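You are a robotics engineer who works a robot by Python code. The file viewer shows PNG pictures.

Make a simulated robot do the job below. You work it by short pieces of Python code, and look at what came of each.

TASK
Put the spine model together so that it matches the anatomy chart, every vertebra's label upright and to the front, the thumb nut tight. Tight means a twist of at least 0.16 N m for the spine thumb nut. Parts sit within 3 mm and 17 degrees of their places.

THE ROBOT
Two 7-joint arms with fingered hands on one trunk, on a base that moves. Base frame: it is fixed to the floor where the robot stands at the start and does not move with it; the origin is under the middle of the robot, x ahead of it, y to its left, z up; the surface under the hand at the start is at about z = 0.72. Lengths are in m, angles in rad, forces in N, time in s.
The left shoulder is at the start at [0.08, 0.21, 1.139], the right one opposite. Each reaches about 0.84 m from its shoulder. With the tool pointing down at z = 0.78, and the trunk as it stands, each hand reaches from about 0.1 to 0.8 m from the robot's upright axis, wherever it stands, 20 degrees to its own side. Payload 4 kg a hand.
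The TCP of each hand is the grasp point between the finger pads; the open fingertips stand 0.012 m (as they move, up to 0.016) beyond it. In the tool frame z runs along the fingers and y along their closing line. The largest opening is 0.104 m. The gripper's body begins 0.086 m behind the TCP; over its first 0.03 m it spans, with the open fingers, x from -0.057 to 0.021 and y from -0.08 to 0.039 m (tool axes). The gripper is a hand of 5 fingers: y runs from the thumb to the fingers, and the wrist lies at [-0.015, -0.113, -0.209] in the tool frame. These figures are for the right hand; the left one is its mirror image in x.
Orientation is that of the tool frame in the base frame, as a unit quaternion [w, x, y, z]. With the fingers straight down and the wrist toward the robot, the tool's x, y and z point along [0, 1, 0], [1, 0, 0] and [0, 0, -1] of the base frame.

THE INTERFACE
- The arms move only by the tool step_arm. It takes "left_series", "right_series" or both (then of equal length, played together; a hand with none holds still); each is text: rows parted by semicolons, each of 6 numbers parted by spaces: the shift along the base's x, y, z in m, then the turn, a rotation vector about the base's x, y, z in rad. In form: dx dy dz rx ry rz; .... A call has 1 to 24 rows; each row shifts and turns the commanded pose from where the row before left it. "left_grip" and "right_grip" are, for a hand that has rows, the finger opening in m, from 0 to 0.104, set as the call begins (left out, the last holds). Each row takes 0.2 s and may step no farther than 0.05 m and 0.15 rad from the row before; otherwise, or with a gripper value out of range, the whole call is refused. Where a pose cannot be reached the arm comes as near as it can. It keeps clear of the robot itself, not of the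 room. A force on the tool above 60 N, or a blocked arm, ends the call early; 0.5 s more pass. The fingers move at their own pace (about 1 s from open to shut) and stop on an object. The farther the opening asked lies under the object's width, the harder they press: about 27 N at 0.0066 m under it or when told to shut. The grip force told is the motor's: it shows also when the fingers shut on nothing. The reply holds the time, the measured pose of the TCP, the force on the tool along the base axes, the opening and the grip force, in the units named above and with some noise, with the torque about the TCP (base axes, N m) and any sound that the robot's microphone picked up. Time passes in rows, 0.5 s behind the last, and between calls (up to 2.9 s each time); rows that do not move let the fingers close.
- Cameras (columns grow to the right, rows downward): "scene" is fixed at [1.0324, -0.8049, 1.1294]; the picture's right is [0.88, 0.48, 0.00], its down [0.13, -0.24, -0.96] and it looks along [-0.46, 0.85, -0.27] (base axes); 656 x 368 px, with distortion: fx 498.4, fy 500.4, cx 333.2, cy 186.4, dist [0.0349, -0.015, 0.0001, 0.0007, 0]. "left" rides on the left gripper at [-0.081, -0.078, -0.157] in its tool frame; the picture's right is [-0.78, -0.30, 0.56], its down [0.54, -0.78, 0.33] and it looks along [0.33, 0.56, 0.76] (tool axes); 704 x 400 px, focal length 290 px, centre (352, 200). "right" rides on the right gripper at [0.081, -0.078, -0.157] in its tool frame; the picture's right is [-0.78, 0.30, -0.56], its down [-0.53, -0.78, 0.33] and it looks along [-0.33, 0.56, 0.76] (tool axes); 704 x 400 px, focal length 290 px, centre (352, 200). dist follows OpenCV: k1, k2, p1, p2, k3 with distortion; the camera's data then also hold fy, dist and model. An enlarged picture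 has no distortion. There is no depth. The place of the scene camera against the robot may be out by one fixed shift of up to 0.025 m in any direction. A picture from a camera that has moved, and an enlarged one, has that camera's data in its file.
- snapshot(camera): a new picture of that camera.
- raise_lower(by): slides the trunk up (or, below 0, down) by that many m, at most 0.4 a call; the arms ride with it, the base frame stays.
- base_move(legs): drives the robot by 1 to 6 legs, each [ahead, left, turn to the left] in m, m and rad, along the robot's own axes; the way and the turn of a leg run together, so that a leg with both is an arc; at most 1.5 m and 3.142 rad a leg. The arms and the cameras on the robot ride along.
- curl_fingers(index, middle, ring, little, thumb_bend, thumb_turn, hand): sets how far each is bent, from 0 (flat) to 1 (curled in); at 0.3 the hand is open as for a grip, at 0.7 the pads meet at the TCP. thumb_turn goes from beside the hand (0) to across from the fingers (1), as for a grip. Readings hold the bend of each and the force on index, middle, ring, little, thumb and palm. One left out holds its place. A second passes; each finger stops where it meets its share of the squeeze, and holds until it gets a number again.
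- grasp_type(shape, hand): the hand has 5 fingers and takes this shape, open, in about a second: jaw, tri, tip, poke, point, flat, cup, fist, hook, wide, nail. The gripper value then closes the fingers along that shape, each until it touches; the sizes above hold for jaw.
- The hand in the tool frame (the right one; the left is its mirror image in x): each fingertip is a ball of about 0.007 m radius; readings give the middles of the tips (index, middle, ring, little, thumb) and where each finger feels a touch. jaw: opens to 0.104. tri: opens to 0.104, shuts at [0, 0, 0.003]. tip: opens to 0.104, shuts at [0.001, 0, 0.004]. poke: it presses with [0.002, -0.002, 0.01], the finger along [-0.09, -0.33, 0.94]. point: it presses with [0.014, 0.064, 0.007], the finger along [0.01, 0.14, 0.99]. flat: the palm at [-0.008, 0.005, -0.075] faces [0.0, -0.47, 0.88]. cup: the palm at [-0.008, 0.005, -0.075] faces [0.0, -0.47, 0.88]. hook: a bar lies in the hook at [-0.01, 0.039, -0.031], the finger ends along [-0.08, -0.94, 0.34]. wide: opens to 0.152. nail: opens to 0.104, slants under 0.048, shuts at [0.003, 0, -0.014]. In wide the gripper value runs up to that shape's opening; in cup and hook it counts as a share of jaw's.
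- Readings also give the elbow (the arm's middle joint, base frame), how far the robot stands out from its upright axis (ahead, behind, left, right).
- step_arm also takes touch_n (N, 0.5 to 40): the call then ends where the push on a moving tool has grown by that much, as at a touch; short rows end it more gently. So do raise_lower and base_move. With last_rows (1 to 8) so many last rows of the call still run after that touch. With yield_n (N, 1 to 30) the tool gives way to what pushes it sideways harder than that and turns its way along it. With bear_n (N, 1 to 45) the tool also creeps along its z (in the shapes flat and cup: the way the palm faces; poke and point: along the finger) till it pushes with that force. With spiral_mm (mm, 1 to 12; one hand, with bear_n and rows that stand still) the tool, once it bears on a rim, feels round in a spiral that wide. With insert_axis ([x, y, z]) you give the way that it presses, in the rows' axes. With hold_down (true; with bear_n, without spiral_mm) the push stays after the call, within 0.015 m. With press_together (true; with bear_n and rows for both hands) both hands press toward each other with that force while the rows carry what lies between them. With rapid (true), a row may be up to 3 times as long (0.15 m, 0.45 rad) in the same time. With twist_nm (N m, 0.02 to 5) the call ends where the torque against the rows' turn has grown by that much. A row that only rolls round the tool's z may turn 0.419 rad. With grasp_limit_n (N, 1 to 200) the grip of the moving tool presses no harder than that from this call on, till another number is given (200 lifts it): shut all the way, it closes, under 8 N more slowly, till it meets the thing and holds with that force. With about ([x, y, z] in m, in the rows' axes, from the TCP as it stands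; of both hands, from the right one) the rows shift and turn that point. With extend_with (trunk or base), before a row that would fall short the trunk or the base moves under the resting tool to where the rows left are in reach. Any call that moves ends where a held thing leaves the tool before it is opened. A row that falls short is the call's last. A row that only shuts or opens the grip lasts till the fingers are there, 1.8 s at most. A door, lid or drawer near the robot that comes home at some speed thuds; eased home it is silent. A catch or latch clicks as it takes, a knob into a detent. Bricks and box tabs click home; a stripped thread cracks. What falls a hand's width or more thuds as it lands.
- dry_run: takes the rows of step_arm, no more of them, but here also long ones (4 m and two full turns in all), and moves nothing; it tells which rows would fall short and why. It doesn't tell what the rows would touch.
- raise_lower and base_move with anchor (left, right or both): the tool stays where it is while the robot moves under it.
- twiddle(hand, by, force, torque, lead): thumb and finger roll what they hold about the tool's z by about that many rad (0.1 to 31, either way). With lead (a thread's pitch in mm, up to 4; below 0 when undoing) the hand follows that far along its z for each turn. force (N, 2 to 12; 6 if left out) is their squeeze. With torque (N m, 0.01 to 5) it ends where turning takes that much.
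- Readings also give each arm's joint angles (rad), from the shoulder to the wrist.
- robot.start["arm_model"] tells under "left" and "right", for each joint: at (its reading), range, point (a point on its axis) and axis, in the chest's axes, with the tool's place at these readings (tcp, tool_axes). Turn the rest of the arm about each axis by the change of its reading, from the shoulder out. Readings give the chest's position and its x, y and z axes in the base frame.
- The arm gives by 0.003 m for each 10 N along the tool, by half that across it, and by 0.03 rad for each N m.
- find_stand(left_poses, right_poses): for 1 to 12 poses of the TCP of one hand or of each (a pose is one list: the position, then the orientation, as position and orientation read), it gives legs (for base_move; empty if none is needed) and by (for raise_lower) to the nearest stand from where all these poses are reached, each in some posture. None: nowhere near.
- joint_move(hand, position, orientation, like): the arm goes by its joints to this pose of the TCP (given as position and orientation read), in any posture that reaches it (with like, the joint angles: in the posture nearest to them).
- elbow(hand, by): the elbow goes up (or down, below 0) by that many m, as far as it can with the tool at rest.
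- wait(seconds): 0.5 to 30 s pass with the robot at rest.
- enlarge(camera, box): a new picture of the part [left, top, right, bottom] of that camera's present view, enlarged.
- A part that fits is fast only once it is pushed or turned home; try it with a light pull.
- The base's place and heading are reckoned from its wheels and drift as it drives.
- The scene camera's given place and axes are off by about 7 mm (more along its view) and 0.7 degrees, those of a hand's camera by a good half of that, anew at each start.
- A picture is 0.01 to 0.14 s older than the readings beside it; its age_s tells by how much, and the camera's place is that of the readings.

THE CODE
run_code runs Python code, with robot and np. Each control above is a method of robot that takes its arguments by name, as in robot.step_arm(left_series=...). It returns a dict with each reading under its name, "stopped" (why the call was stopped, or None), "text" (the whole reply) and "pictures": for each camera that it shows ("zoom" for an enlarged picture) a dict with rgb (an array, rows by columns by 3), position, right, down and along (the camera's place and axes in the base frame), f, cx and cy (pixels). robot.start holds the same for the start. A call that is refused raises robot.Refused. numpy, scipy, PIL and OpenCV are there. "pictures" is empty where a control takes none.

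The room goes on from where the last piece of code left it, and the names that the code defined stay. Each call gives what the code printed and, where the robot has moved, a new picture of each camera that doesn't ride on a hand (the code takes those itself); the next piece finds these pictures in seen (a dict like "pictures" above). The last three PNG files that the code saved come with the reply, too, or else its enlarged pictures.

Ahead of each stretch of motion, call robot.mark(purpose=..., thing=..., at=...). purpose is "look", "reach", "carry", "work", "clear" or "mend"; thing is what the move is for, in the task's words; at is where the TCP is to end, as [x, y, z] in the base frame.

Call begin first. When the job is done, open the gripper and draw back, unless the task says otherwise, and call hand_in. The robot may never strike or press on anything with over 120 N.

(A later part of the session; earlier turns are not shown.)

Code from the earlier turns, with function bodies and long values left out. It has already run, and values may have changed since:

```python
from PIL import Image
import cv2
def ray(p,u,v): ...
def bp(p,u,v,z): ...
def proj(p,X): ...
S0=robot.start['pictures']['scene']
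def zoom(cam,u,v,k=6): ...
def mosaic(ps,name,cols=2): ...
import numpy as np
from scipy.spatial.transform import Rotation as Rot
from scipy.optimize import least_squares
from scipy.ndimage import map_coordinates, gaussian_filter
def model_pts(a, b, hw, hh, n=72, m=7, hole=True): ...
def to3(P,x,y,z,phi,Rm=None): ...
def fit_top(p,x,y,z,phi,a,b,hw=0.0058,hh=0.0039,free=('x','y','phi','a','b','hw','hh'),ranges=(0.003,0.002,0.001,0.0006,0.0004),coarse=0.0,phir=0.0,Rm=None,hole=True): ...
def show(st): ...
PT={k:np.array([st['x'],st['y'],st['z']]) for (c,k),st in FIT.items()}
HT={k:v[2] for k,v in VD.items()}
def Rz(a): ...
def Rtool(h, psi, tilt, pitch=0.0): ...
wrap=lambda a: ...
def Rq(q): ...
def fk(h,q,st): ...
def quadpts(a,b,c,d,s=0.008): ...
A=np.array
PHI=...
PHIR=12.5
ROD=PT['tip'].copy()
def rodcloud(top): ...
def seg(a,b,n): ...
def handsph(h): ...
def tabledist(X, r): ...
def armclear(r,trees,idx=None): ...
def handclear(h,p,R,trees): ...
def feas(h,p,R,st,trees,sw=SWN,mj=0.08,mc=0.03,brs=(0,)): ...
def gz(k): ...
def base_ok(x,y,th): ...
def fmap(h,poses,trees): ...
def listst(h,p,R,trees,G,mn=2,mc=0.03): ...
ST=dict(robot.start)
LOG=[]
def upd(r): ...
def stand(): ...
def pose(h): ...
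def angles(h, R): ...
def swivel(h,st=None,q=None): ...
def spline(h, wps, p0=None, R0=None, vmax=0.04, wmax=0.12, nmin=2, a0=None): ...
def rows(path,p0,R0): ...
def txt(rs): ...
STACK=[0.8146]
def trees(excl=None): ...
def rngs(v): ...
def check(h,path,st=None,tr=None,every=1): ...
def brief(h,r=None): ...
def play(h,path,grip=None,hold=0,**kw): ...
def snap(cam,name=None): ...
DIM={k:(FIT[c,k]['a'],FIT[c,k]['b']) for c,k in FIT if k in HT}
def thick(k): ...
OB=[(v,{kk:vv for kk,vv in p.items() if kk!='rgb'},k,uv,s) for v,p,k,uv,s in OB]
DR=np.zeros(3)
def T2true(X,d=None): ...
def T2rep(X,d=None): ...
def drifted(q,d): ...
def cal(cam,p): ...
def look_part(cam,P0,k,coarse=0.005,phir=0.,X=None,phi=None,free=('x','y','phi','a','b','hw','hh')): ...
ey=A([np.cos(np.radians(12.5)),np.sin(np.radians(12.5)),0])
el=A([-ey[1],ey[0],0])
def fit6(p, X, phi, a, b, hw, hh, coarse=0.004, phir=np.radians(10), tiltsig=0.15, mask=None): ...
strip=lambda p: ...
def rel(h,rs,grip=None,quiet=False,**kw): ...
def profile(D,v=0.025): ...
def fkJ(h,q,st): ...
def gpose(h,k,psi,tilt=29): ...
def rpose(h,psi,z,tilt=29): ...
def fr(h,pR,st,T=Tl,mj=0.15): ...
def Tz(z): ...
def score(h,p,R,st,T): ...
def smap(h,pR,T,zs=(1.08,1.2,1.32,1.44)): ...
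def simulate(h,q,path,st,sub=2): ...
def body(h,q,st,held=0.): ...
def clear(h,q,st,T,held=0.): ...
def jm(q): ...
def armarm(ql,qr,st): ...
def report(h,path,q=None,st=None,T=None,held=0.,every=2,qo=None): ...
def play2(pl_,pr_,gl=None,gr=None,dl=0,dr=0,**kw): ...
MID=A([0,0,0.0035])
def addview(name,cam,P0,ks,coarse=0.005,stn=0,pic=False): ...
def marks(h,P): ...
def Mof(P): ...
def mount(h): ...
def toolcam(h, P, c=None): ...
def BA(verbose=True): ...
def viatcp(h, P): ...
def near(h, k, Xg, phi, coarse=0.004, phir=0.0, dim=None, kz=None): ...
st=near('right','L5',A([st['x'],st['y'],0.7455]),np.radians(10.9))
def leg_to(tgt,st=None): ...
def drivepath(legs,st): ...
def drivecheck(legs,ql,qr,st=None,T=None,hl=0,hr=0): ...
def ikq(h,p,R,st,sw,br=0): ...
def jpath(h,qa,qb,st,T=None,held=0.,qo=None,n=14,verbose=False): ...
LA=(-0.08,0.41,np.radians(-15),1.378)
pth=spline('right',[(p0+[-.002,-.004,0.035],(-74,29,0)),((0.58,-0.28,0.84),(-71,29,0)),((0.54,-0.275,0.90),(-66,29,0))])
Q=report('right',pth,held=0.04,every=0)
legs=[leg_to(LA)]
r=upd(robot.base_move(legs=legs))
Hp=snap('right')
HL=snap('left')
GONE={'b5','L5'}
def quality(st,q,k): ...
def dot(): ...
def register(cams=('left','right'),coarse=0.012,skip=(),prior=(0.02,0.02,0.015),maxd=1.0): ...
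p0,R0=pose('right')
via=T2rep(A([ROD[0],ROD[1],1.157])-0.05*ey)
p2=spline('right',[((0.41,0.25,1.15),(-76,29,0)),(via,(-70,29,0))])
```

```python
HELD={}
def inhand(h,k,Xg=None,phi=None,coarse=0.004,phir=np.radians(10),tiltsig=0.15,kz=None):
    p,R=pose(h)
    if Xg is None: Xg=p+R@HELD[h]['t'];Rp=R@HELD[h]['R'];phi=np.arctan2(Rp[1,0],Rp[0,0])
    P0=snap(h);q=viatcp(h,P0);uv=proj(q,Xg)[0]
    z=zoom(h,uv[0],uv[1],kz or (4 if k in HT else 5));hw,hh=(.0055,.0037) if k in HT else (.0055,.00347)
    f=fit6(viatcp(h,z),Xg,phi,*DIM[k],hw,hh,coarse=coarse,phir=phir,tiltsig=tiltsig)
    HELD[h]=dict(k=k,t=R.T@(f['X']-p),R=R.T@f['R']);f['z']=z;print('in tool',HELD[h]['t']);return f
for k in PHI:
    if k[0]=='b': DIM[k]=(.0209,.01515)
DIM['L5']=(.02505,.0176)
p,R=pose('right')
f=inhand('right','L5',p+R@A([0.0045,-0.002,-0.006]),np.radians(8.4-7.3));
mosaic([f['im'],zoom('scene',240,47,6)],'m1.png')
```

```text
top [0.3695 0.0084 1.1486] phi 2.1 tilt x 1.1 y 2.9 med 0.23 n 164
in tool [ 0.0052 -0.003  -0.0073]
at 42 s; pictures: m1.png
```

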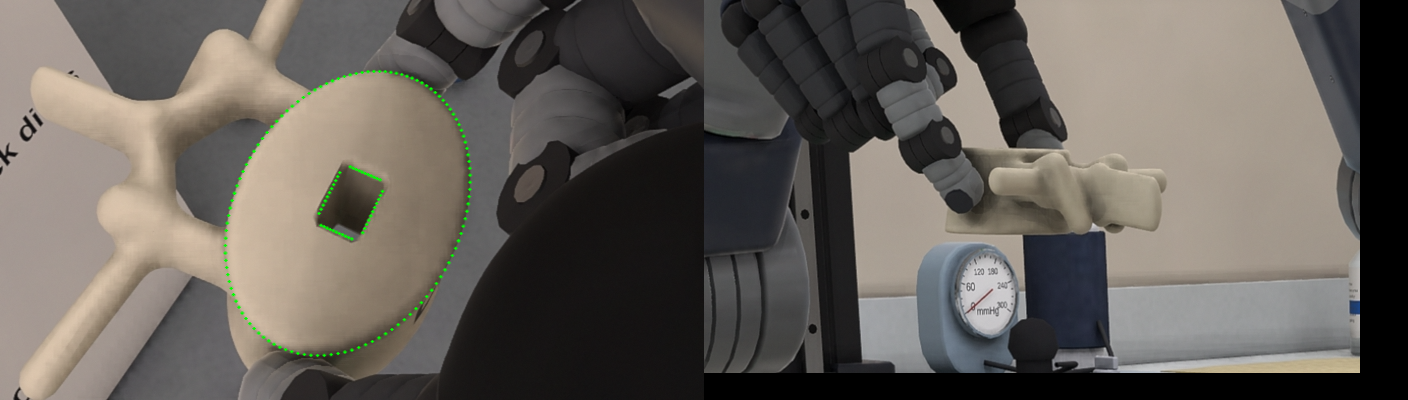

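```python
p,R=pose('right');f0=fit6(viatcp('right',st['p']),f['X'],f['phi'],*DIM['L5'],.0055,.0037)
l=[l for l in LOG if l['right_grip_force']>5][0];Rg=Rq(l['right_orientation'])
Rt0=R.T@f0['R'];up0=Rg.T@[0,0,1.]
def fixbias(Rt,up):
    a=Rt[:,2];v=np.cross(a,up);return Rt.T@Rot.from_rotvec(v/np.linalg.norm(v)*np.arcsin(np.linalg.norm(v))).as_matrix()@Rt
BIAS=fixbias(Rt0,up0);print('bias',np.degrees(Rot.from_matrix(BIAS).as_rotvec()))
Rp=R@HELD['right']['R']@BIAS;print('axis now',np.degrees(Rp[:2,2]),'moved in hand',(HELD['right']['t']-R.T@(f0['X']-p))*1e3)
HELD['right']['R']=HELD['right']['R']@BIAS
Rgoal=Rz(np.radians(PHIR)-DR[2])@HELD['right']['R'].T;ang=angles('right',Rgoal);print(ang)
via=T2rep(A([ROD[0],ROD[1],ROD[2]+HT['L5']+0.012])-0.05*ey)-Rgoal@HELD['right']['t']
p2=spline('right',[((0.41,0.25,1.15),(-76,29,0)),(via,ang)])
r=play('right',p2,hold=1)
f=inhand('right','L5');zs=zoom('scene',375,48,6);zh=zoom('right',310,260,3)
o=np.asarray(zh['rgb']).copy();u=proj(viatcp('right',zh),T2rep(ROD))[0];cv2.drawMarker(o,(int(u[0]),int(u[1])),(255,255,0),cv2.MARKER_CROSS,8,1)
mosaic([o,zs],'m1.png')
```

```text
top [0.3696 0.0083 1.1485] phi 2.1 tilt x 1.2 y 1.8 med 0.23 n 164
bias [-0.9607 -2.0365 -0.    ]
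axis now [ 0.8672 -0.1787] moved in hand [ 0.0274 -0.0768 -0.1979]
[-70.9652  29.8961  -0.077 ]
right t 45.0 p [0.4546 0.4593 1.1538] ang [-71.2  29.8  -0.2] F [0.9, -1.0, -0.3] w 0.042 gf 13.9 sw 7 q [-0.932, 0.942, -0.155, 1.063, -0.693, -1.794, 1.955] zc 1.3787 stop None
top [0.4552 0.4617 1.1602] phi 10.7 tilt x -1.0 y 0.3 med 0.24 n 164
in tool [ 0.0044 -0.0021 -0.0049]
at 45 s; pictures: scene, m1.png
```

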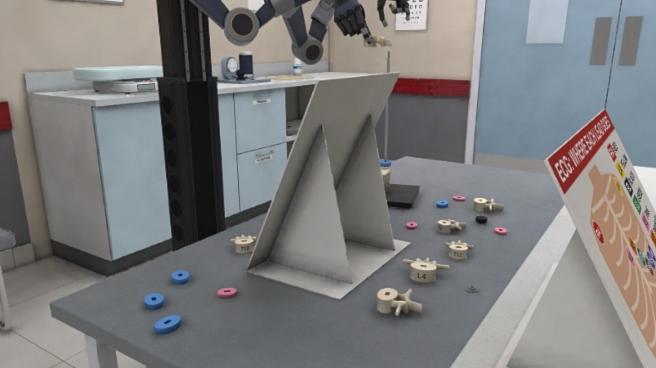

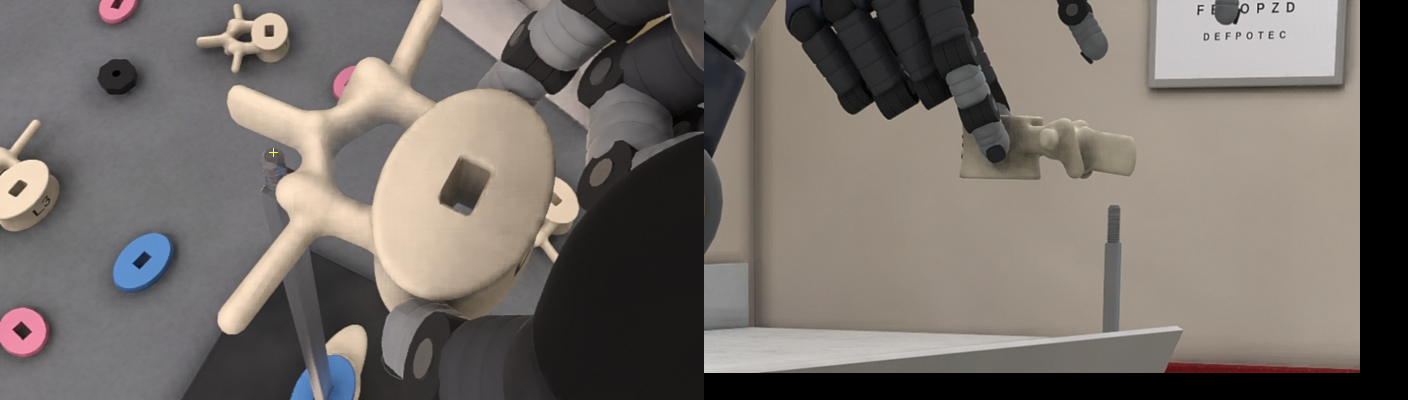

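```python
TIPS=(strip(OB[[i for i,o in enumerate(OB) if o[2]=='tip' and o[0]=='S'][-1]][1]),[o for o in OB if o[2]=='tip' and o[0]=='S'][-1][3])
def scene_tip(zs):
    # the tip's top centre in this enlarged scene picture, refined on its edges
    o,d=ray(TIPS[0],*TIPS[1]);u0=proj(zs,o+d)[0]
    g=gaussian_filter(np.asarray(zs['rgb']).astype(float).mean(2),0.7);S=lambda u,v:map_coordinates(g,[np.asarray(v)-.5,np.asarray(u)-.5],order=1,mode='nearest')
    du=np.arange(-6,6.01,.1);vv=u0[1]+np.arange(52,110,2.)   # flat bar below the shoulder
    vt=u0[1]+np.arange(6,30,1.)
    sc_=[(S(np.full(len(vt),u0[0]+x-7.3),vt)-S(np.full(len(vt),u0[0]+x-4.3),vt)+S(np.full(len(vt),u0[0]+x+6.7),vt)-S(np.full(len(vt),u0[0]+x+3.7),vt)).mean() for x in du]
    return u0,du[int(np.argmax(sc_))]
def scene_part(zs,Xb,Rp,k):
    # bottom rim of the held part: shift (du,dv) and slope against the prediction
    q=cal('scene',zs);a,b=DIM[k];P,N,K=model_pts(a,b,0,0,n=180,hole=False)
    U=proj(q,Xb+np.c_[P,np.zeros(len(P))]@Rp.T);uc=proj(q,Xb)[0];ul,ur=U[:,0].min(),U[:,0].max()
    xs=np.linspace(ul,ur,41)[5:-5];env=A([U[np.abs(U[:,0]-x)<2.5,1].max() for x in xs])
    g=gaussian_filter(np.log(np.asarray(zs['rgb']).astype(float)+25),(0.7,0.7,0));S=lambda u,v:np.stack([map_coordinates(g[...,c],[np.asarray(v)-.5,np.asarray(u)-.5],order=1,mode='nearest') for c in range(3)],-1)
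    best=(-1,)
    for sl in np.radians(np.arange(-6,6.1,.25)):
        dv=np.arange(-10,10.01,.2);V=env[None]+dv[:,None]+sl*(xs-uc[0])[None];Uu=np.broadcast_to(xs,V.shape)
        s=np.minimum(np.linalg.norm(S(Uu,V+1.2)-S(Uu,V-1.2),axis=-1),0.5).mean(1);i=s.argmax()
        if s[i]>best[0]: best=(s[i],dv[i],sl)
    _,dv,sl=best;du=np.arange(-10,10.01,.1);e=[]
    for x0 in (ul,ur):
        v0=U[np.abs(U[:,0]-x0).argmin(),1]+dv+sl*(x0-uc[0]);V=v0-A([1.5,2.5,3.5,4.5])[None]+0*du[:,None];Uu=x0+du[:,None]+0*V
        e.append(np.linalg.norm(S(Uu+1.2,V)-S(Uu-1.2,V),axis=-1).mean(1))
    best=(-1,)
    for w in range(-5,18):   # width may differ a little
        s=np.roll(e[0],w)+np.roll(e[1],-w);i=s[20:-20].argmax()+20
        if s[i]>best[0]: best=(s[i],du[i],w*.1)
    d=best[1];uv=uc+[d,dv]
    return uv,np.degrees(sl),(ul+d-best[2],ur+d+best[2])
def measure(h,tipuv=None,show_=True):
    # hole's lower mouth and rod tip, both in the frame of the hand's reading
    p,R=pose(h);k=HELD[h]['k'];Rp=R@HELD[h]['R'];Xt=p+R@HELD[h]['t'];Xb=Xt-Rp[:,2]*thick(k)
    u=proj(cal('scene',S0),T2true((Xb+T2rep(ROD))/2))[0];zs=zoom('scene',u[0],u[1],6);qs=cal('scene',zs)
    ut,dtu=scene_tip(zs);uv,sl,lr=scene_part(zs,T2true(Xb),Rz(DR[2])@Rp,k)
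    def onplane(uv_,X):
        o,d=ray(qs,*uv_);n=qs['along']*[1,1,0];return o+d*((X-o)@n)/(d@n)
    Bs=onplane(uv,T2true(Xb));Ts=onplane(ut,ROD);o,d=ray(qs,*ut);rs_=np.cross(d,[0,0,1.]);rs_/=np.linalg.norm(rs_)
    M=dict(dz=Bs[2]-Ts[2],ds=(Bs-Ts)@rs_,rs=rs_,sl=sl,Xb=Xb,Xt=Xt,Rp=Rp,p=p,R=R)
    print('scene: bottom over tip %.1f mm, right of tip %.2f mm, slope %.2f deg, tip moved %.1f px | by hand: %.1f, %.2f'%(M['dz']*1e3,M['ds']*1e3,sl,dtu,(T2true(Xb)-ROD)[2]*1e3,(T2true(Xb)-ROD)@rs_*1e3))
    o=cv2.resize(np.asarray(zs['rgb']),None,fx=3,fy=3,interpolation=cv2.INTER_CUBIC)
    for x in (ut,uv,(lr[0],uv[1]),(lr[1],uv[1])): cv2.drawMarker(o,(int(x[0]*3),int(x[1]*3)),(0,255,0),cv2.MARKER_CROSS,7,1)
    c=((ut+uv)/2*3).astype(int);M['ims']=o[max(c[1]-210,0):c[1]+130,max(c[0]-330,0):c[0]+330]
    P0=snap(h);u=proj(viatcp(h,P0),T2rep(ROD))[0];zh=zoom(h,u[0],u[1],6);M['q']=viatcp(h,zh);M['u0']=u0=proj(M['q'],T2rep(ROD))[0]
    x0,y0=int(u0[0])-56,int(u0[1])-42;o=np.asarray(zh['rgb'])[y0:y0+113,x0:x0+113].astype(float);lo,hi=np.percentile(o,(1,90));o=np.clip((o-lo)/(hi-lo)*220,0,255).astype(np.uint8)
    o=cv2.resize(o,None,fx=3,fy=3,interpolation=cv2.INTER_CUBIC);M['xy0']=A([x0,y0]);c=(u0-[x0,y0])*3;cv2.drawMarker(o,(int(c[0]),int(c[1])),(255,255,0),cv2.MARKER_CROSS,7,1);M['imh']=o;M['zh']=zh
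    print('tip predicted at',c.round(0),'in the crop')
    if show_: Image.fromarray(np.hstack([cv2.copyMakeBorder(x,0,340-x.shape[0],0,0,0) for x in (M['imh'],M['ims'])])).save('m1.png')
    return M
HELD['right']['t']=A([0.0052,-0.003,-0.0073]);HELD['right']['R']=Rgoal.T@Rz(np.radians(PHIR)-DR[2])
M=measure('right')
```

```text
scene: bottom over tip 10.9 mm, right of tip -51.45 mm, slope 0.75 deg, tip moved -0.2 px | by hand: 11.1, -50.55
tip predicted at [169. 129.] in the crop
at 45 s; pictures: m1.png
```

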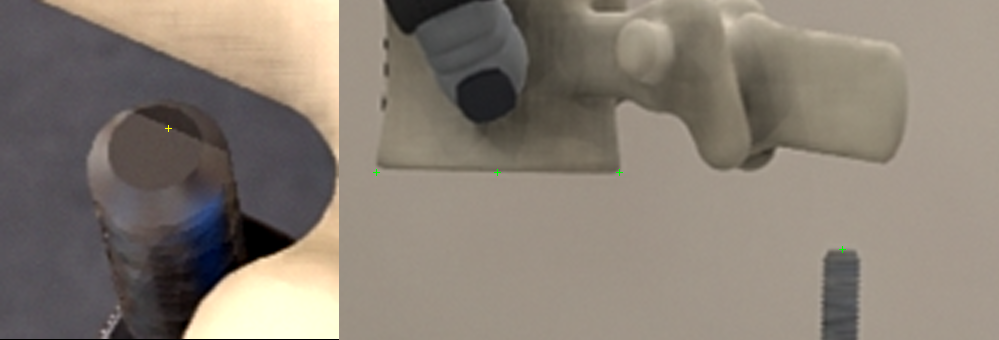

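```python
TIPR=[None]
def solve(h,M,c=None,ws=0.7):
    # tip in the frame of the hand's reading
    ztip=M['Xb'][2]-M['dz']
    if c is not None: Xt=bp(M['q'],*(M['xy0']+A(c)/3.),ztip)
    else: Xt=A([*TIPR[0][:2],ztip])
    rs_=Rz(-DR[2])@M['rs'];e=(M['Xb']-Xt)@rs_-M['ds'];print('tip',Xt,'vs expected',((Xt-T2rep(ROD))*1e3).round(1),'scene disagrees by %.2f mm'%(e*1e3))
    TIPR[0]=Xt+ws*e*rs_;return TIPR[0]
def hover(h,gap=0.003,sl=0.,rs_=None,hold=1):
    p0,R0=pose(h);H=HELD[h];k=H['k']
    if sl:
        ax=np.cross([0,0,1.],rs_);Rp=R0@H['R'];cur=np.degrees(np.arcsin(Rp[:,2]@rs_));H['R']=R0.T@Rot.from_rotvec(ax*np.radians(sl-cur)).as_matrix()@Rp
    ph=np.arctan2(*(R0@H['R'])[1::-1,0]);goal=np.radians(PHIR)-DR[2]
    if k not in HT and abs(wrap(ph-goal))>np.pi/2: goal+=np.pi
    R1=Rz(goal)@H['R'].T;tg=TIPR[0]+[0,0,gap+thick(k)]-R1@H['t'];rv=Rot.from_matrix(R1@R0.T).as_rotvec();D=np.linalg.norm((tg-p0)[:2])
    ab=((.15,0),(.45,.1),(.78,.35),(.96,.7),(1,1)) if D>0.045 else ((.3,.05),(.75,.35),(1,.8),(1,1))
    print('turn deg',np.degrees(rv).round(1))
    r=play(h,[(p0+(tg-p0)*[a,a,b],Rot.from_rotvec(rv*a).as_matrix()@R0) for a,b in ab],hold=hold)
    p,R=pose(h);print('err mm',((p-tg)*1e3).round(1),'deg',np.degrees(Rot.from_matrix(R@R1.T).as_rotvec()).round(1))
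solve('right',M,(154,147))
hover('right',sl=M['sl'],rs_=M['rs'])
M2=measure('right',show_=False);mosaic([M2['ims'],zoom('right',335,265,4)],'m1.png')
p,R=pose('right');print('by reading, hole - tip',((M2['Xb']-TIPR[0])*1e3).round(2))
```

```text
tip [0.5055 0.4717 1.125 ] vs expected [-0.2  1.   0.2] scene disagrees by 0.67 mm
turn deg [ 0.4 -0.6  0.3]
right t 47.0 p [0.507  0.4699 1.1463] ang [-70.5  30.5  -0.2] F [0.2, -0.2, -0.1] w 0.042 gf 13.7 sw 7 q [-0.906, 1.075, -0.138, 0.778, -0.672, -1.625, 2.016] zc 1.3787 stop None
err mm [0.8 1.1 0.5] deg [-0.2 -0.1  0.5]
scene: bottom over tip 2.8 mm, right of tip 1.03 mm, slope 0.50 deg, tip moved -0.5 px | by hand: 3.6, 1.85
tip predicted at [171. 129.] in the crop
by reading, hole - tip [0.82 1.04 3.45]
at 47 s; pictures: scene, m1.png
```

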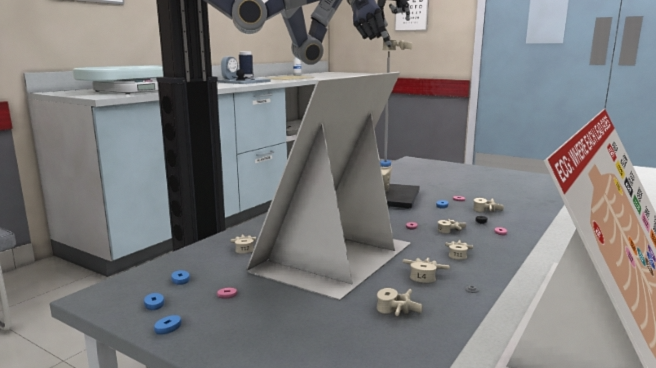

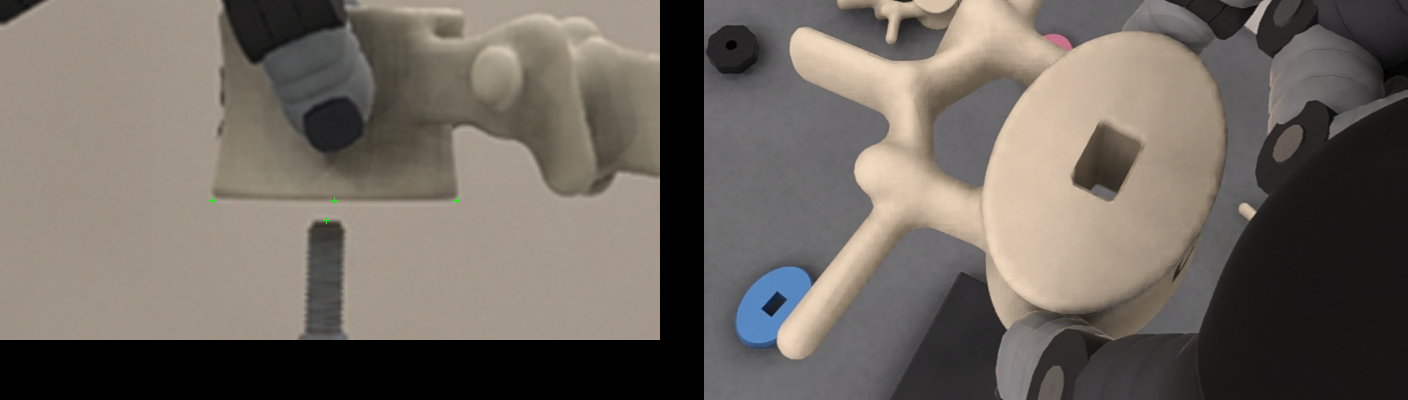

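```python
def holeerr(h,M2=None,ws=0.7):
    p,R=pose(h);H=HELD[h];Rp=R@H['R'];Xb=p+R@H['t']-Rp[:,2]*thick(H['k']);e=Xb-TIPR[0]
    if M2 is not None:
        rs_=Rz(-DR[2])@M2['rs'];c=ws*(M2['ds']-e@rs_)*rs_;TIPR[0]=TIPR[0]-c;e=e+c
    return e
def thread(h,M2=None,depth=0.030):
    e=holeerr(h,M2);print('correct mm',(-e[:2]*1e3).round(2));gap=M2['dz'] if M2 else e[2]
    n=int(np.ceil((gap+depth)/0.0035));rs=[[-e[0],-e[1],0]]+[[0,0,-(gap+depth)/n]]*n
    r=rel(h,rs,touch_n=2.5);e=holeerr(h);print('hole - tip mm',(e*1e3).round(2),ST[h+'_finger forces']);return r
r=thread('right',M2)
mosaic([cv2.resize(np.asarray(zoom('scene',388,58,6)['rgb'])[100:260,220:480],None,fx=2.5,fy=2.5,interpolation=cv2.INTER_CUBIC),zoom('right',335,245,5)],'m1.png')
```

```text
correct mm [-0.74 -1.  ]
right t 49.4 p [0.5054 0.4691 1.1271] ang [-70.6  30.6  -0.1] F [-0.8, 0.7, 0.8] w 0.042 gf 13.5 sw 7 q [-0.904, 1.044, -0.138, 0.768, -0.672, -1.595, 2.044] zc 1.3787 stop stopped in row 9 (right hand): the force on the tool changed by as much as was asked; the commanded pose now lies on the row's line, as far along as the tool got
hole - tip mm [ -0.86   0.25 -15.75] [13.6, 0.0, 0.0, 0.1, 13.5, 0.0]
at 49 s; pictures: scene, m1.png
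```

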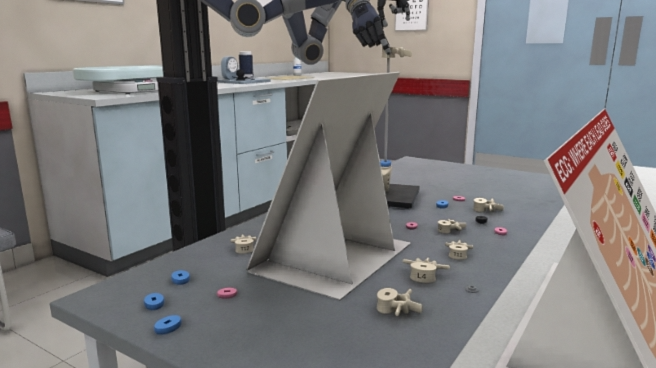

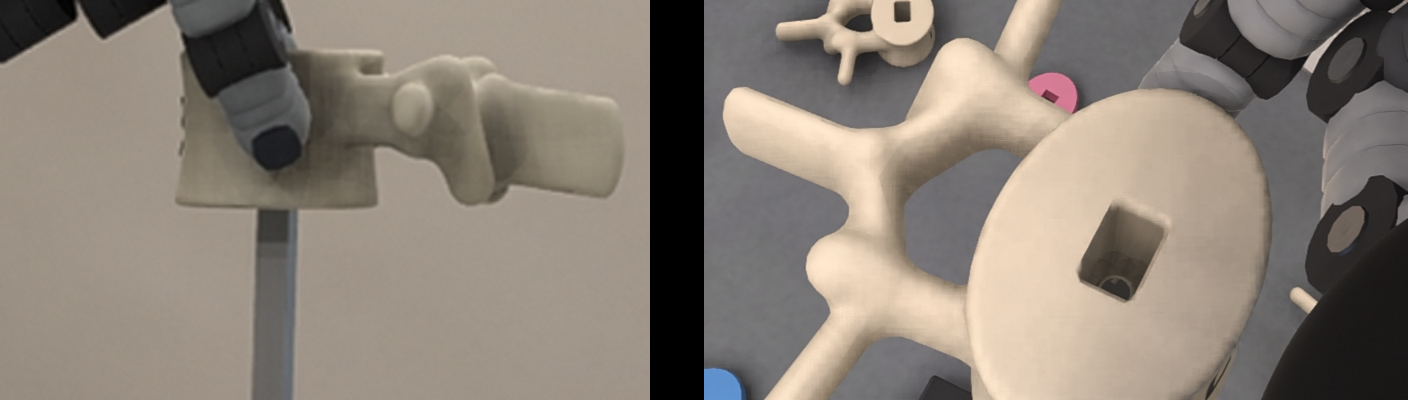

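```python
h='right';p,R=pose(h);Xt=p+R@HELD[h]['t'];P0=snap(h);u=proj(viatcp(h,P0),Xt)[0];z=zoom(h,u[0],u[1],6);q=viatcp(h,z)
f=fit_top(q,*Xt,np.radians(12.5),*DIM['L5'],hw=.0055,hh=.0037,coarse=0.002,ranges=(.001,.0007));print(show(f),(A([f['x'],f['y']])-Xt[:2])*1e3)
Xc=A([f['x'],f['y'],Xt[2]]);o=np.clip(np.asarray(z['rgb']).astype(float)[120:300,262:442]**0.6*13,0,255).astype(np.uint8);o=cv2.resize(o,None,fx=4,fy=4,interpolation=cv2.INTER_CUBIC)
t=np.linspace(0,6.28,30)
for X in Xc+np.c_[.0018*np.cos(t),.0018*np.sin(t),np.full(30,-.0103)]:
    w=(proj(q,X)[0]-[262,120])*4;cv2.circle(o,(int(w[0]),int(w[1])),1,(0,255,0),-1)
print((proj(q,Xc-[0,0,.0103])[0]-[262,120])*4)
M3=measure(h,show_=False);mosaic([o,M3['ims']],'m1.png')
```

```text
x 0.5052 y 0.4723 z 1.1360 phi 12.4 2a 49.7 2b 34.7 hole 10.9 x 7.5 med 0.49 [0.0909 0.0913]
[326.4267 472.998 ]
scene: bottom over tip -15.8 mm, right of tip -0.28 mm, slope 0.00 deg, tip moved -4.2 px | by hand: -15.6, 0.08
tip predicted at [169. 128.] in the crop
at 49 s; pictures: m1.png
```

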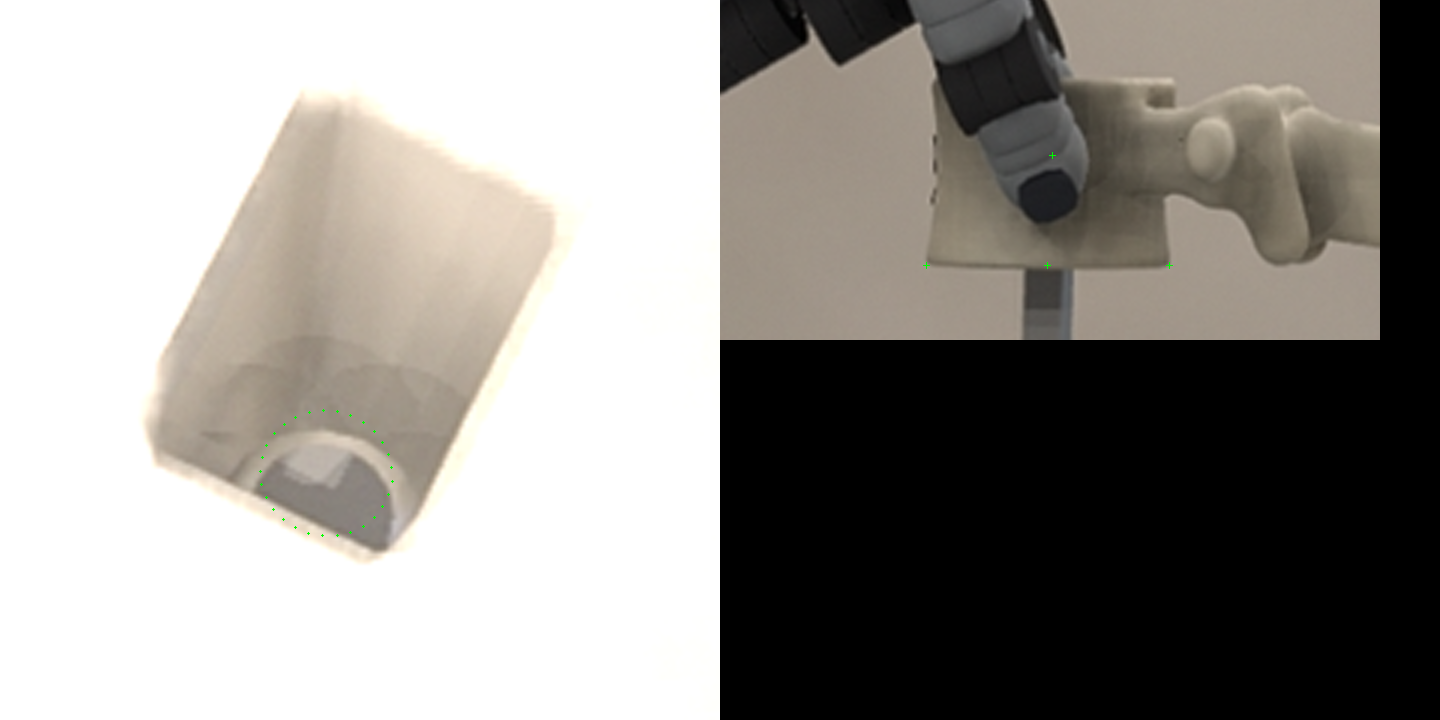

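```python
d=0.0009*el
r=rel('right',[[d[0],d[1],0.0003]]+[[0,0,-.003]]*6,touch_n=2.5);print(holeerr('right')*1e3)
mosaic([cv2.resize(np.asarray(zoom('scene',388,62,6)['rgb'])[100:260,220:480],None,fx=2.5,fy=2.5,interpolation=cv2.INTER_CUBIC),zoom('right',335,245,5)],'m1.png')
```

```text
right t 50.5 p [0.5049 0.4691 1.1271] ang [-70.6  30.6  -0.1] F [0.0, -0.9, 0.1] w 0.042 gf 14.7 sw 7 q [-0.906, 1.044, -0.138, 0.771, -0.672, -1.597, 2.044] zc 1.3787 stop stopped in row 3 (right hand): the force on the tool changed by as much as was asked; the commanded pose now lies on the row's line, as far along as the tool got
[ -1.3638   0.2468 -15.7461]
at 51 s; pictures: scene, m1.png
```

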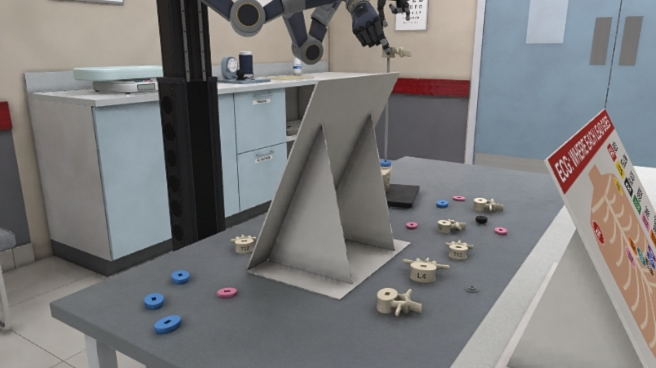

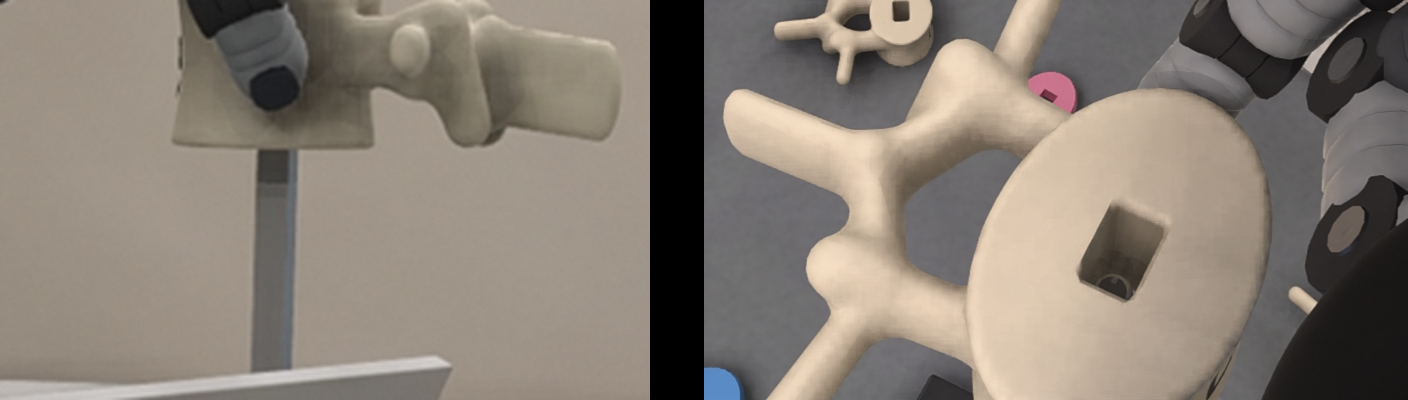

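```python
goal=A([0.5056,0.4700]);TIPR[0][:2]=TIPR[0][:2]+(goal-pose('right')[0][:2])+holeerr('right')[:2]
for i in range(3):
    e=holeerr('right');print(e*1e3)
    if np.abs([e@ey,e@el]).max()<0.0004: break
    rel('right',[[-e[0]*.8,-e[1]*.8,0.0012 if i==0 else 0]],quiet=True)
print(holeerr('right')*1e3)
r=rel('right',[[0,0,-.003]]*6,touch_n=2.5);print(holeerr('right')*1e3)
mosaic([cv2.resize(np.asarray(zoom('scene',388,62,6)['rgb'])[100:260,220:480],None,fx=2.5,fy=2.5,interpolation=cv2.INTER_CUBIC),zoom('right',335,245,5)],'m1.png')
```

```text
[ -0.7     -0.9    -15.7461]
[ -0.1997  -0.5613 -15.4548]
[  2.3003   0.2387 -14.7548]
[ -0.0268   1.0603 -15.3525]
right t 53.7 p [0.506  0.4707 1.1081] ang [-70.6  30.4  -0.2] F [0.1, 0.2, -0.2] w 0.0419 gf 13.6 sw 7 q [-0.909, 1.021, -0.14, 0.749, -0.674, -1.567, 2.075] zc 1.3787 stop None
[  0.3732   0.6603 -34.7525]
at 54 s; pictures: scene, m1.png
```

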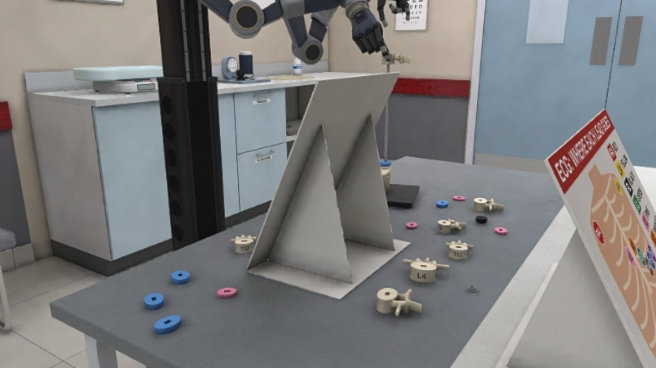

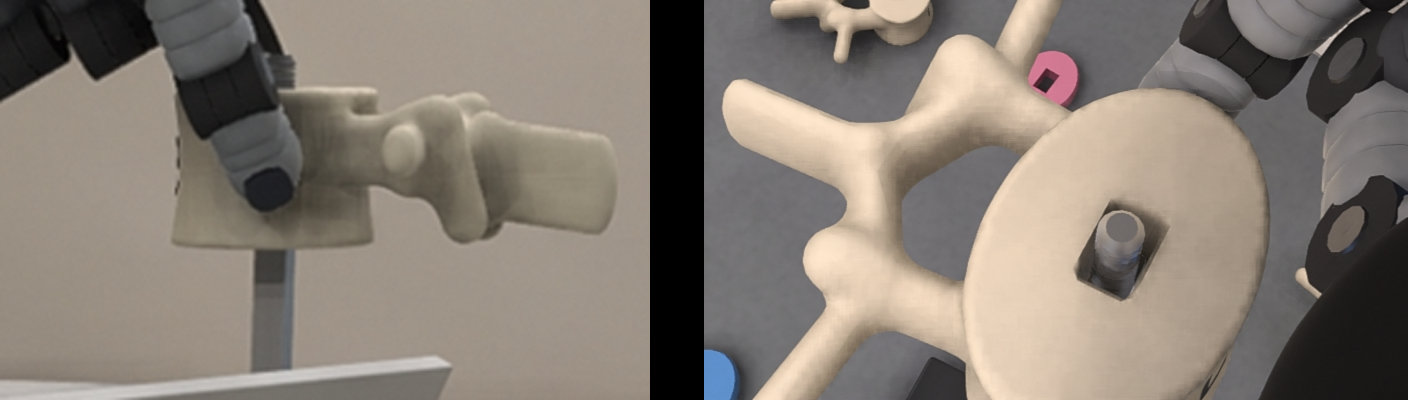

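```python
r=upd(robot.raise_lower(by=-0.245,touch_n=8));brief('right');print(holeerr('right')*1e3)
z1=zoom('right',335,245,3)
if not r['stopped']:
    zb=TIPR[0][2]+holeerr('right')[2];print('bottom',zb)
    g=zb-0.8251
    r=rel('right',[[0,0,-x] for x in list(profile(g-0.004,0.006))+[.002]*4],touch_n=2.5);print('bottom',TIPR[0][2]+holeerr('right')[2])
mosaic([z1,zoom('scene',388,150,6)],'m1.png')
```

```text
right t 69.5 p [0.5053 0.4699 0.8628] ang [-70.6  30.4  -0.2] F [2.3, 0.5, 0.7] w 0.0417 gf 13.4 sw 7 q [-0.908, 1.021, -0.141, 0.747, -0.674, -1.564, 2.077] zc 1.1341 stop None
[  -0.3268   -0.1397 -280.0525]
bottom 0.8449204470012357
right t 72.0 p [0.5055 0.4697 0.8441] ang [-70.6  30.5  -0. ] F [1.9, 0.5, 0.8] w 0.0417 gf 14.2 sw 7 q [-0.909, 1.002, -0.143, 0.712, -0.674, -1.524, 2.115] zc 1.134 stop stopped in row 9 (right hand): the force on the tool changed by as much as was asked; the commanded pose now lies on the row's line, as far along as the tool got
bottom 0.8262263684087439
at 72 s; pictures: scene, m1.png
```

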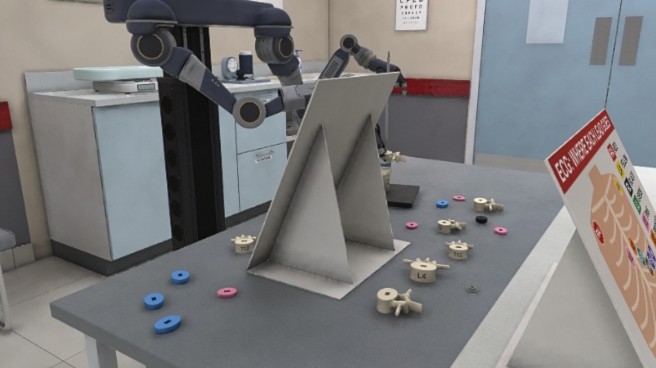

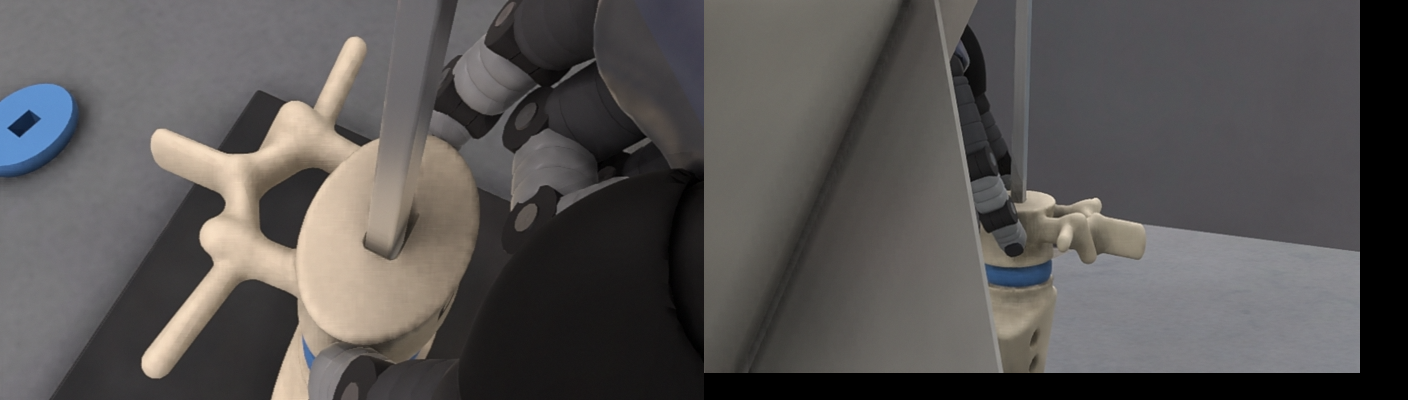

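```python
STACK[0]=0.8518
def hoverpose(h,k,psi,tilt=29,pitch=0.,dz=0.04,zc=None):
    R=Rtool(h,psi-np.degrees(DR[2]),tilt,pitch);X=T2rep(A([*PT[k][:2],0.7196+(zc if zc else 0.010)+dz]));return X-R@MID,(psi-np.degrees(DR[2]),tilt,pitch)
p0,R0=pose('right')
hp,ha=hoverpose('right','b2',-122,29,1.5)
pth=spline('right',[(p0-0.045*ey+[0,0,0.03],(-70.6,30,0)),((0.39,0.33,0.91),(-78,29,0)),((0.37,0.0,0.88),(-100,29,0)),((0.395,-0.22,0.81),(-118,29,1)),(hp,ha)],vmax=0.045)
Q=report('right',pth,every=3)
```

```text
0 [0.49  0.468 0.855] [-71.  30.  -0.] sw    7 clr [0.155 0.034 0.237 0.007] jm 0.41 (6) err 0.000 aa 0.17
 3 [0.411 0.396 0.902] [-74.  29.  -0.] sw    4 clr [0.179 0.101 0.215 0.103] jm 0.11 (6) err 0.000 aa 0.13
 6 [0.383 0.269 0.909] [-82.  29.  -0.] sw   -3 clr [0.185 0.159 0.163 0.196] jm 0.11 (6) err 0.000 aa 0.19
 9 [0.374 0.139 0.898] [-90.  29.  -0.] sw   -9 clr [0.189 0.192 0.158 0.3  ] jm 0.25 (6) err 0.000 aa 0.27
12 [0.37  0.009 0.881] [-99.  29.  -0.] sw  -14 clr [0.174 0.186 0.146 0.408] jm 0.44 (6) err 0.000 aa 0.27
15 [ 0.381 -0.118  0.85 ] [-110.   29.    0.] sw  -20 clr [0.15  0.152 0.112 0.515] jm 0.66 (6) err 0.000 aa 0.27
18 [ 0.397 -0.238  0.801] [-119.   29.    1.] sw  -27 clr [0.151 0.123 0.118 0.624] jm 0.91 (6) err 0.000 aa 0.27
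20 [ 0.401 -0.285  0.773] [-122.   29.    2.] sw  -28 clr [0.156 0.13  0.142 0.669] jm 0.76 (4) err 0.000 aa 0.27
rows 21 min clr arm,hand,fing-chart,fing-rod [0.145 0.034 0.099 0.007] jm 0.08 aa 0.13 end sw -28 [ 0.23  0.98  0.56  0.59 -1.07 -0.97  1.72]
at 72 s; pictures: none, as the robot has not moved
```

```python
pth=spline('right',[(p0-0.045*ey+[0,0,0.02],(-70.6,30,0)),((0.41,0.33,0.87),(-76,29,0)),((0.385,0.0,0.85),(-100,29,0)),((0.397,-0.22,0.80),(-118,29,1)),(hp,ha)],vmax=0.045)
Q=report('right',pth,every=0)
def release_go(h,pth,g_open,g_next=None,n_open=3,k=4):
    # open, draw back and flow on; the next opening is set on the way
    rs=[np.zeros(6)]*n_open+rows(pth,*pose(h))
    if len(rs)<=24 and g_next is None: return rel(h,rs,grip=g_open)
    m=n_open+k;r=rel(h,rs[:m],grip=g_open,quiet=True)
    if r['stopped']: brief(h);return r
    return rel(h,rs[m:],grip=g_next)
robot.mark(purpose='reach',thing='thick (blue) disc, second (after letting go of L5)',at=[float(x) for x in hp-[0,0,0.04]])
r=release_go('right',pth,0.062)
X=T2rep(PT['b2']);st=near('right','b2',X,np.radians(PHI['b2']),coarse=0.008);print(show(st),(A([st['x'],st['y']])-X[:2])*1e3)
mosaic([st['im'],zoom('scene',388,150,6)],'m1.png')
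```

```text
rows 20 min clr arm,hand,fing-chart,fing-rod [0.146 0.035 0.087 0.006] jm 0.20 aa 0.15 end sw -21 [ 0.27  0.97  0.43  0.59 -0.97 -1.    1.74]
right t 78.7 p [ 0.4021 -0.2832  0.7712] ang [-122.2   28.9    1.6] F [-0.2, -0.4, 0.2] w 0.0628 gf 0.0 sw -14 q [0.3, 0.941, 0.293, 0.611, -0.867, -1.038, 1.772] zc 1.1348 stop None
x 0.4033 y -0.2801 z 0.7297 phi 55.1 2a 41.6 2b 30.3 hole 10.9 x 6.9 med 0.15 [0.7901 5.3739]
at 79 s; pictures: scene, m1.png
```

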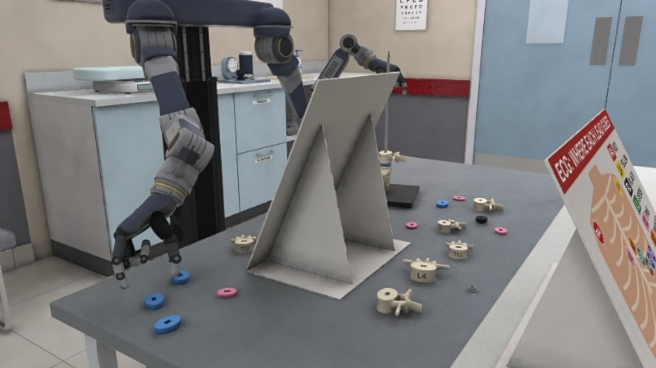

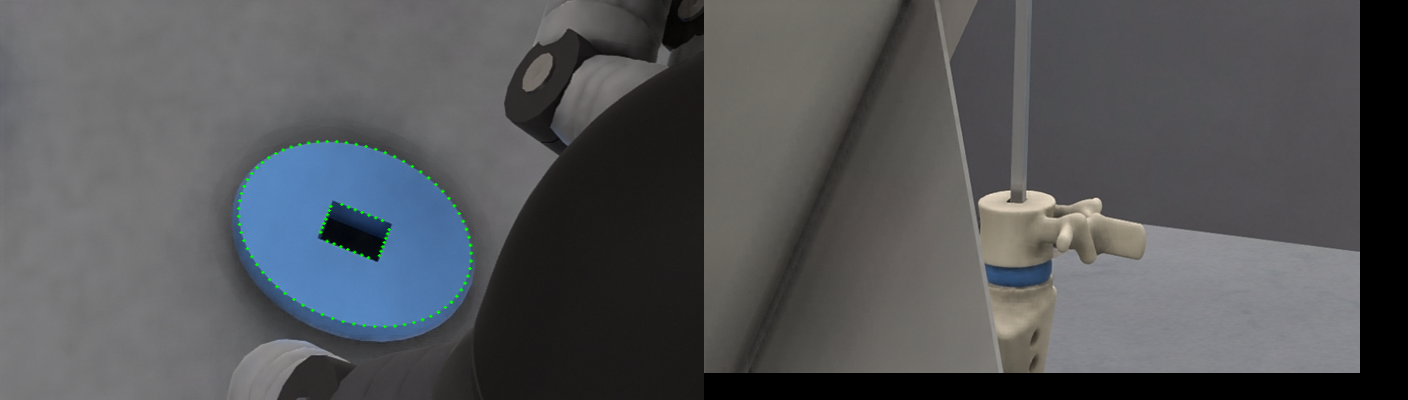

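```python
def pinch_disc(h,k,st,off=0.,tilt=29,pitch=1.5,force=9,opening=0.05):
    p0,R0=pose(h);a0=angles(h,R0);ph=np.degrees(st['phi'])+off;psi=ph+180*np.round((a0[0]-ph)/180)
    R=Rtool(h,psi,tilt,pitch);tg=A([st['x'],st['y'],0.7196+0.0088])-R@MID
    print('target',tg,psi)
    an=A([psi,tilt,pitch]);hi=tg+[0,0,0.009]
    rel(h,rows([(p0+(hi-p0)*[a,a,b],Rtool(h,*(a0+(an-a0)*a))) for a,b in ((.6,.25),(1,.7),(1,1))],p0,R0),grip=opening,quiet=True)
    p,_=pose(h);e=(tg-p)*[1,1,0];e=e*(np.linalg.norm(e)>0.0012)
    r=rel(h,[[e[0],e[1],-.003]]+[[0,0,-.002]]*5,touch_n=2.0);print(ST[h+'_finger forces'])
    r=rel(h,[[0,0,0.0003]]+[[0,0,0]]*5,grip=0.0,grasp_limit_n=force);print(ST[h+'_finger forces'],ST.get(h+'_touch'))
    p,R=pose(h);f=inhand(h,k,A([st['x'],st['y'],0.7196+thick(k)]),st['phi']);GONE.add(k);return f
f=pinch_disc('right','b2',st)
p0,R0=pose('right')
def goalang(h):
    H=HELD[h];goal=np.radians(PHIR)-DR[2];best=None
    for g in ((goal,) if H['k'] in HT else (goal,goal+np.pi)):
        Rg=Rz(g)@H['R'].T;a=angles(h,Rg)
        if best is None or abs(a[0])<abs(best[1][0]): best=(Rg,a)
    return best
def viapose(h,d,gap=0.011):
    Rg,a=goalang(h);H=HELD[h];return T2rep(ROD+[0,0,thick(H['k'])+gap]+d)-Rg@H['t'],a
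vp,va=viapose('right',-0.022*ey-0.028*el);print(vp,va)
pth=spline('right',[(p0+[0,0,0.03],angles('right',R0)),((0.39,-0.1,0.9),(-85,29,1)),((0.43,0.2,1.07),(-25,29,1)),(vp,va)],vmax=0.048,wmax=0.14)
Q=report('right',pth,held=0.025,every=3)
mosaic([f['im'],zoom('scene',154,298,6)],'m1.png')
```

```text
target [ 0.4019 -0.2791  0.7315] -124.86187122060463
right t 81.3 p [ 0.4007 -0.2816  0.7337] ang [-125.    29.2    1.2] F [0.0, -0.9, -0.7] w 0.0497 gf 0.0 sw -13 q [0.316, 0.956, 0.257, 0.445, -0.941, -0.979, 1.963] zc 1.1347 stop stopped in row 6 (right hand): the force on the tool changed by as much as was asked; the commanded pose now lies on the row's line, as far along as the tool got
[0.2, 0.1, 0.0, 0.0, 0.0, 0.0]
right t 83.7 p [ 0.4005 -0.2809  0.733 ] ang [-125.    29.2    1.4] F [-0.6, 0.7, -1.2] w 0.0282 gf 9.0 sw -13 q [0.314, 0.953, 0.257, 0.45, -0.939, -0.981, 1.962] zc 1.1348 stop None
[7.8, 0.0, 0.0, 0.0, 7.5, 0.1] [[-0.0001, 0.0147, 0.0037], None, None, None, [0.0005, -0.0153, 0.0037]]
top [ 0.4023 -0.2813  0.7294] phi 54.6 tilt x -0.2 y 0.9 med 0.16 n 150
in tool [-0.0003 -0.0007  0.004 ]
[0.4913 0.4371 1.1494] [12.763  29.8666  1.9919]
 0 [ 0.4   -0.281  0.754] [-125.   29.    1.] sw  -14 clr [0.138 0.12  0.134 0.665] jm 0.67 (4) err 0.000 aa 0.27
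 3 [ 0.395 -0.207  0.844] [-108.   29.    1.] sw  -13 clr [0.151 0.144 0.114 0.597] jm 0.76 (6) err 0.000 aa 0.27
 6 [ 0.39 -0.1   0.9 ] [-85.  29.   1.] sw  -10 clr [0.154 0.165 0.12  0.513] jm 0.56 (6) err 0.000 aa 0.27
 9 [0.398 0.011 0.971] [-62.  29.   1.] sw   -9 clr [0.147 0.178 0.147 0.434] jm 0.27 (6) err 0.000 aa 0.27
12 [0.417 0.128 1.037] [-38.  29.   1.] sw   -8 clr [0.153 0.181 0.156 0.333] jm 0.06 (6) err 0.000 aa 0.27
15 [0.441 0.255 1.092] [-16.  29.   1.] sw   -6 clr [0.186 0.177 0.166 0.205] jm 0.02 (6) err 0.000 aa 0.27
18 [0.475 0.383 1.135] [ 5. 30.  2.] sw   -1 clr [0.243 0.108 0.211 0.073] jm 0.17 (6) err 0.000 aa 0.26
20 [0.491 0.437 1.149] [13. 30.  2.] sw    2 clr [0.228 0.075 0.244 0.023] jm 0.29 (6) err 0.000 aa 0.25
rows 21 min clr arm,hand,fing-chart,fing-rod [0.138 0.075 0.112 0.023] jm 0.01 aa 0.25 end sw 2 [-0.47  1.49 -0.03  0.93  0.44 -1.72  0.41]
at 84 s; pictures: scene, m1.png
```

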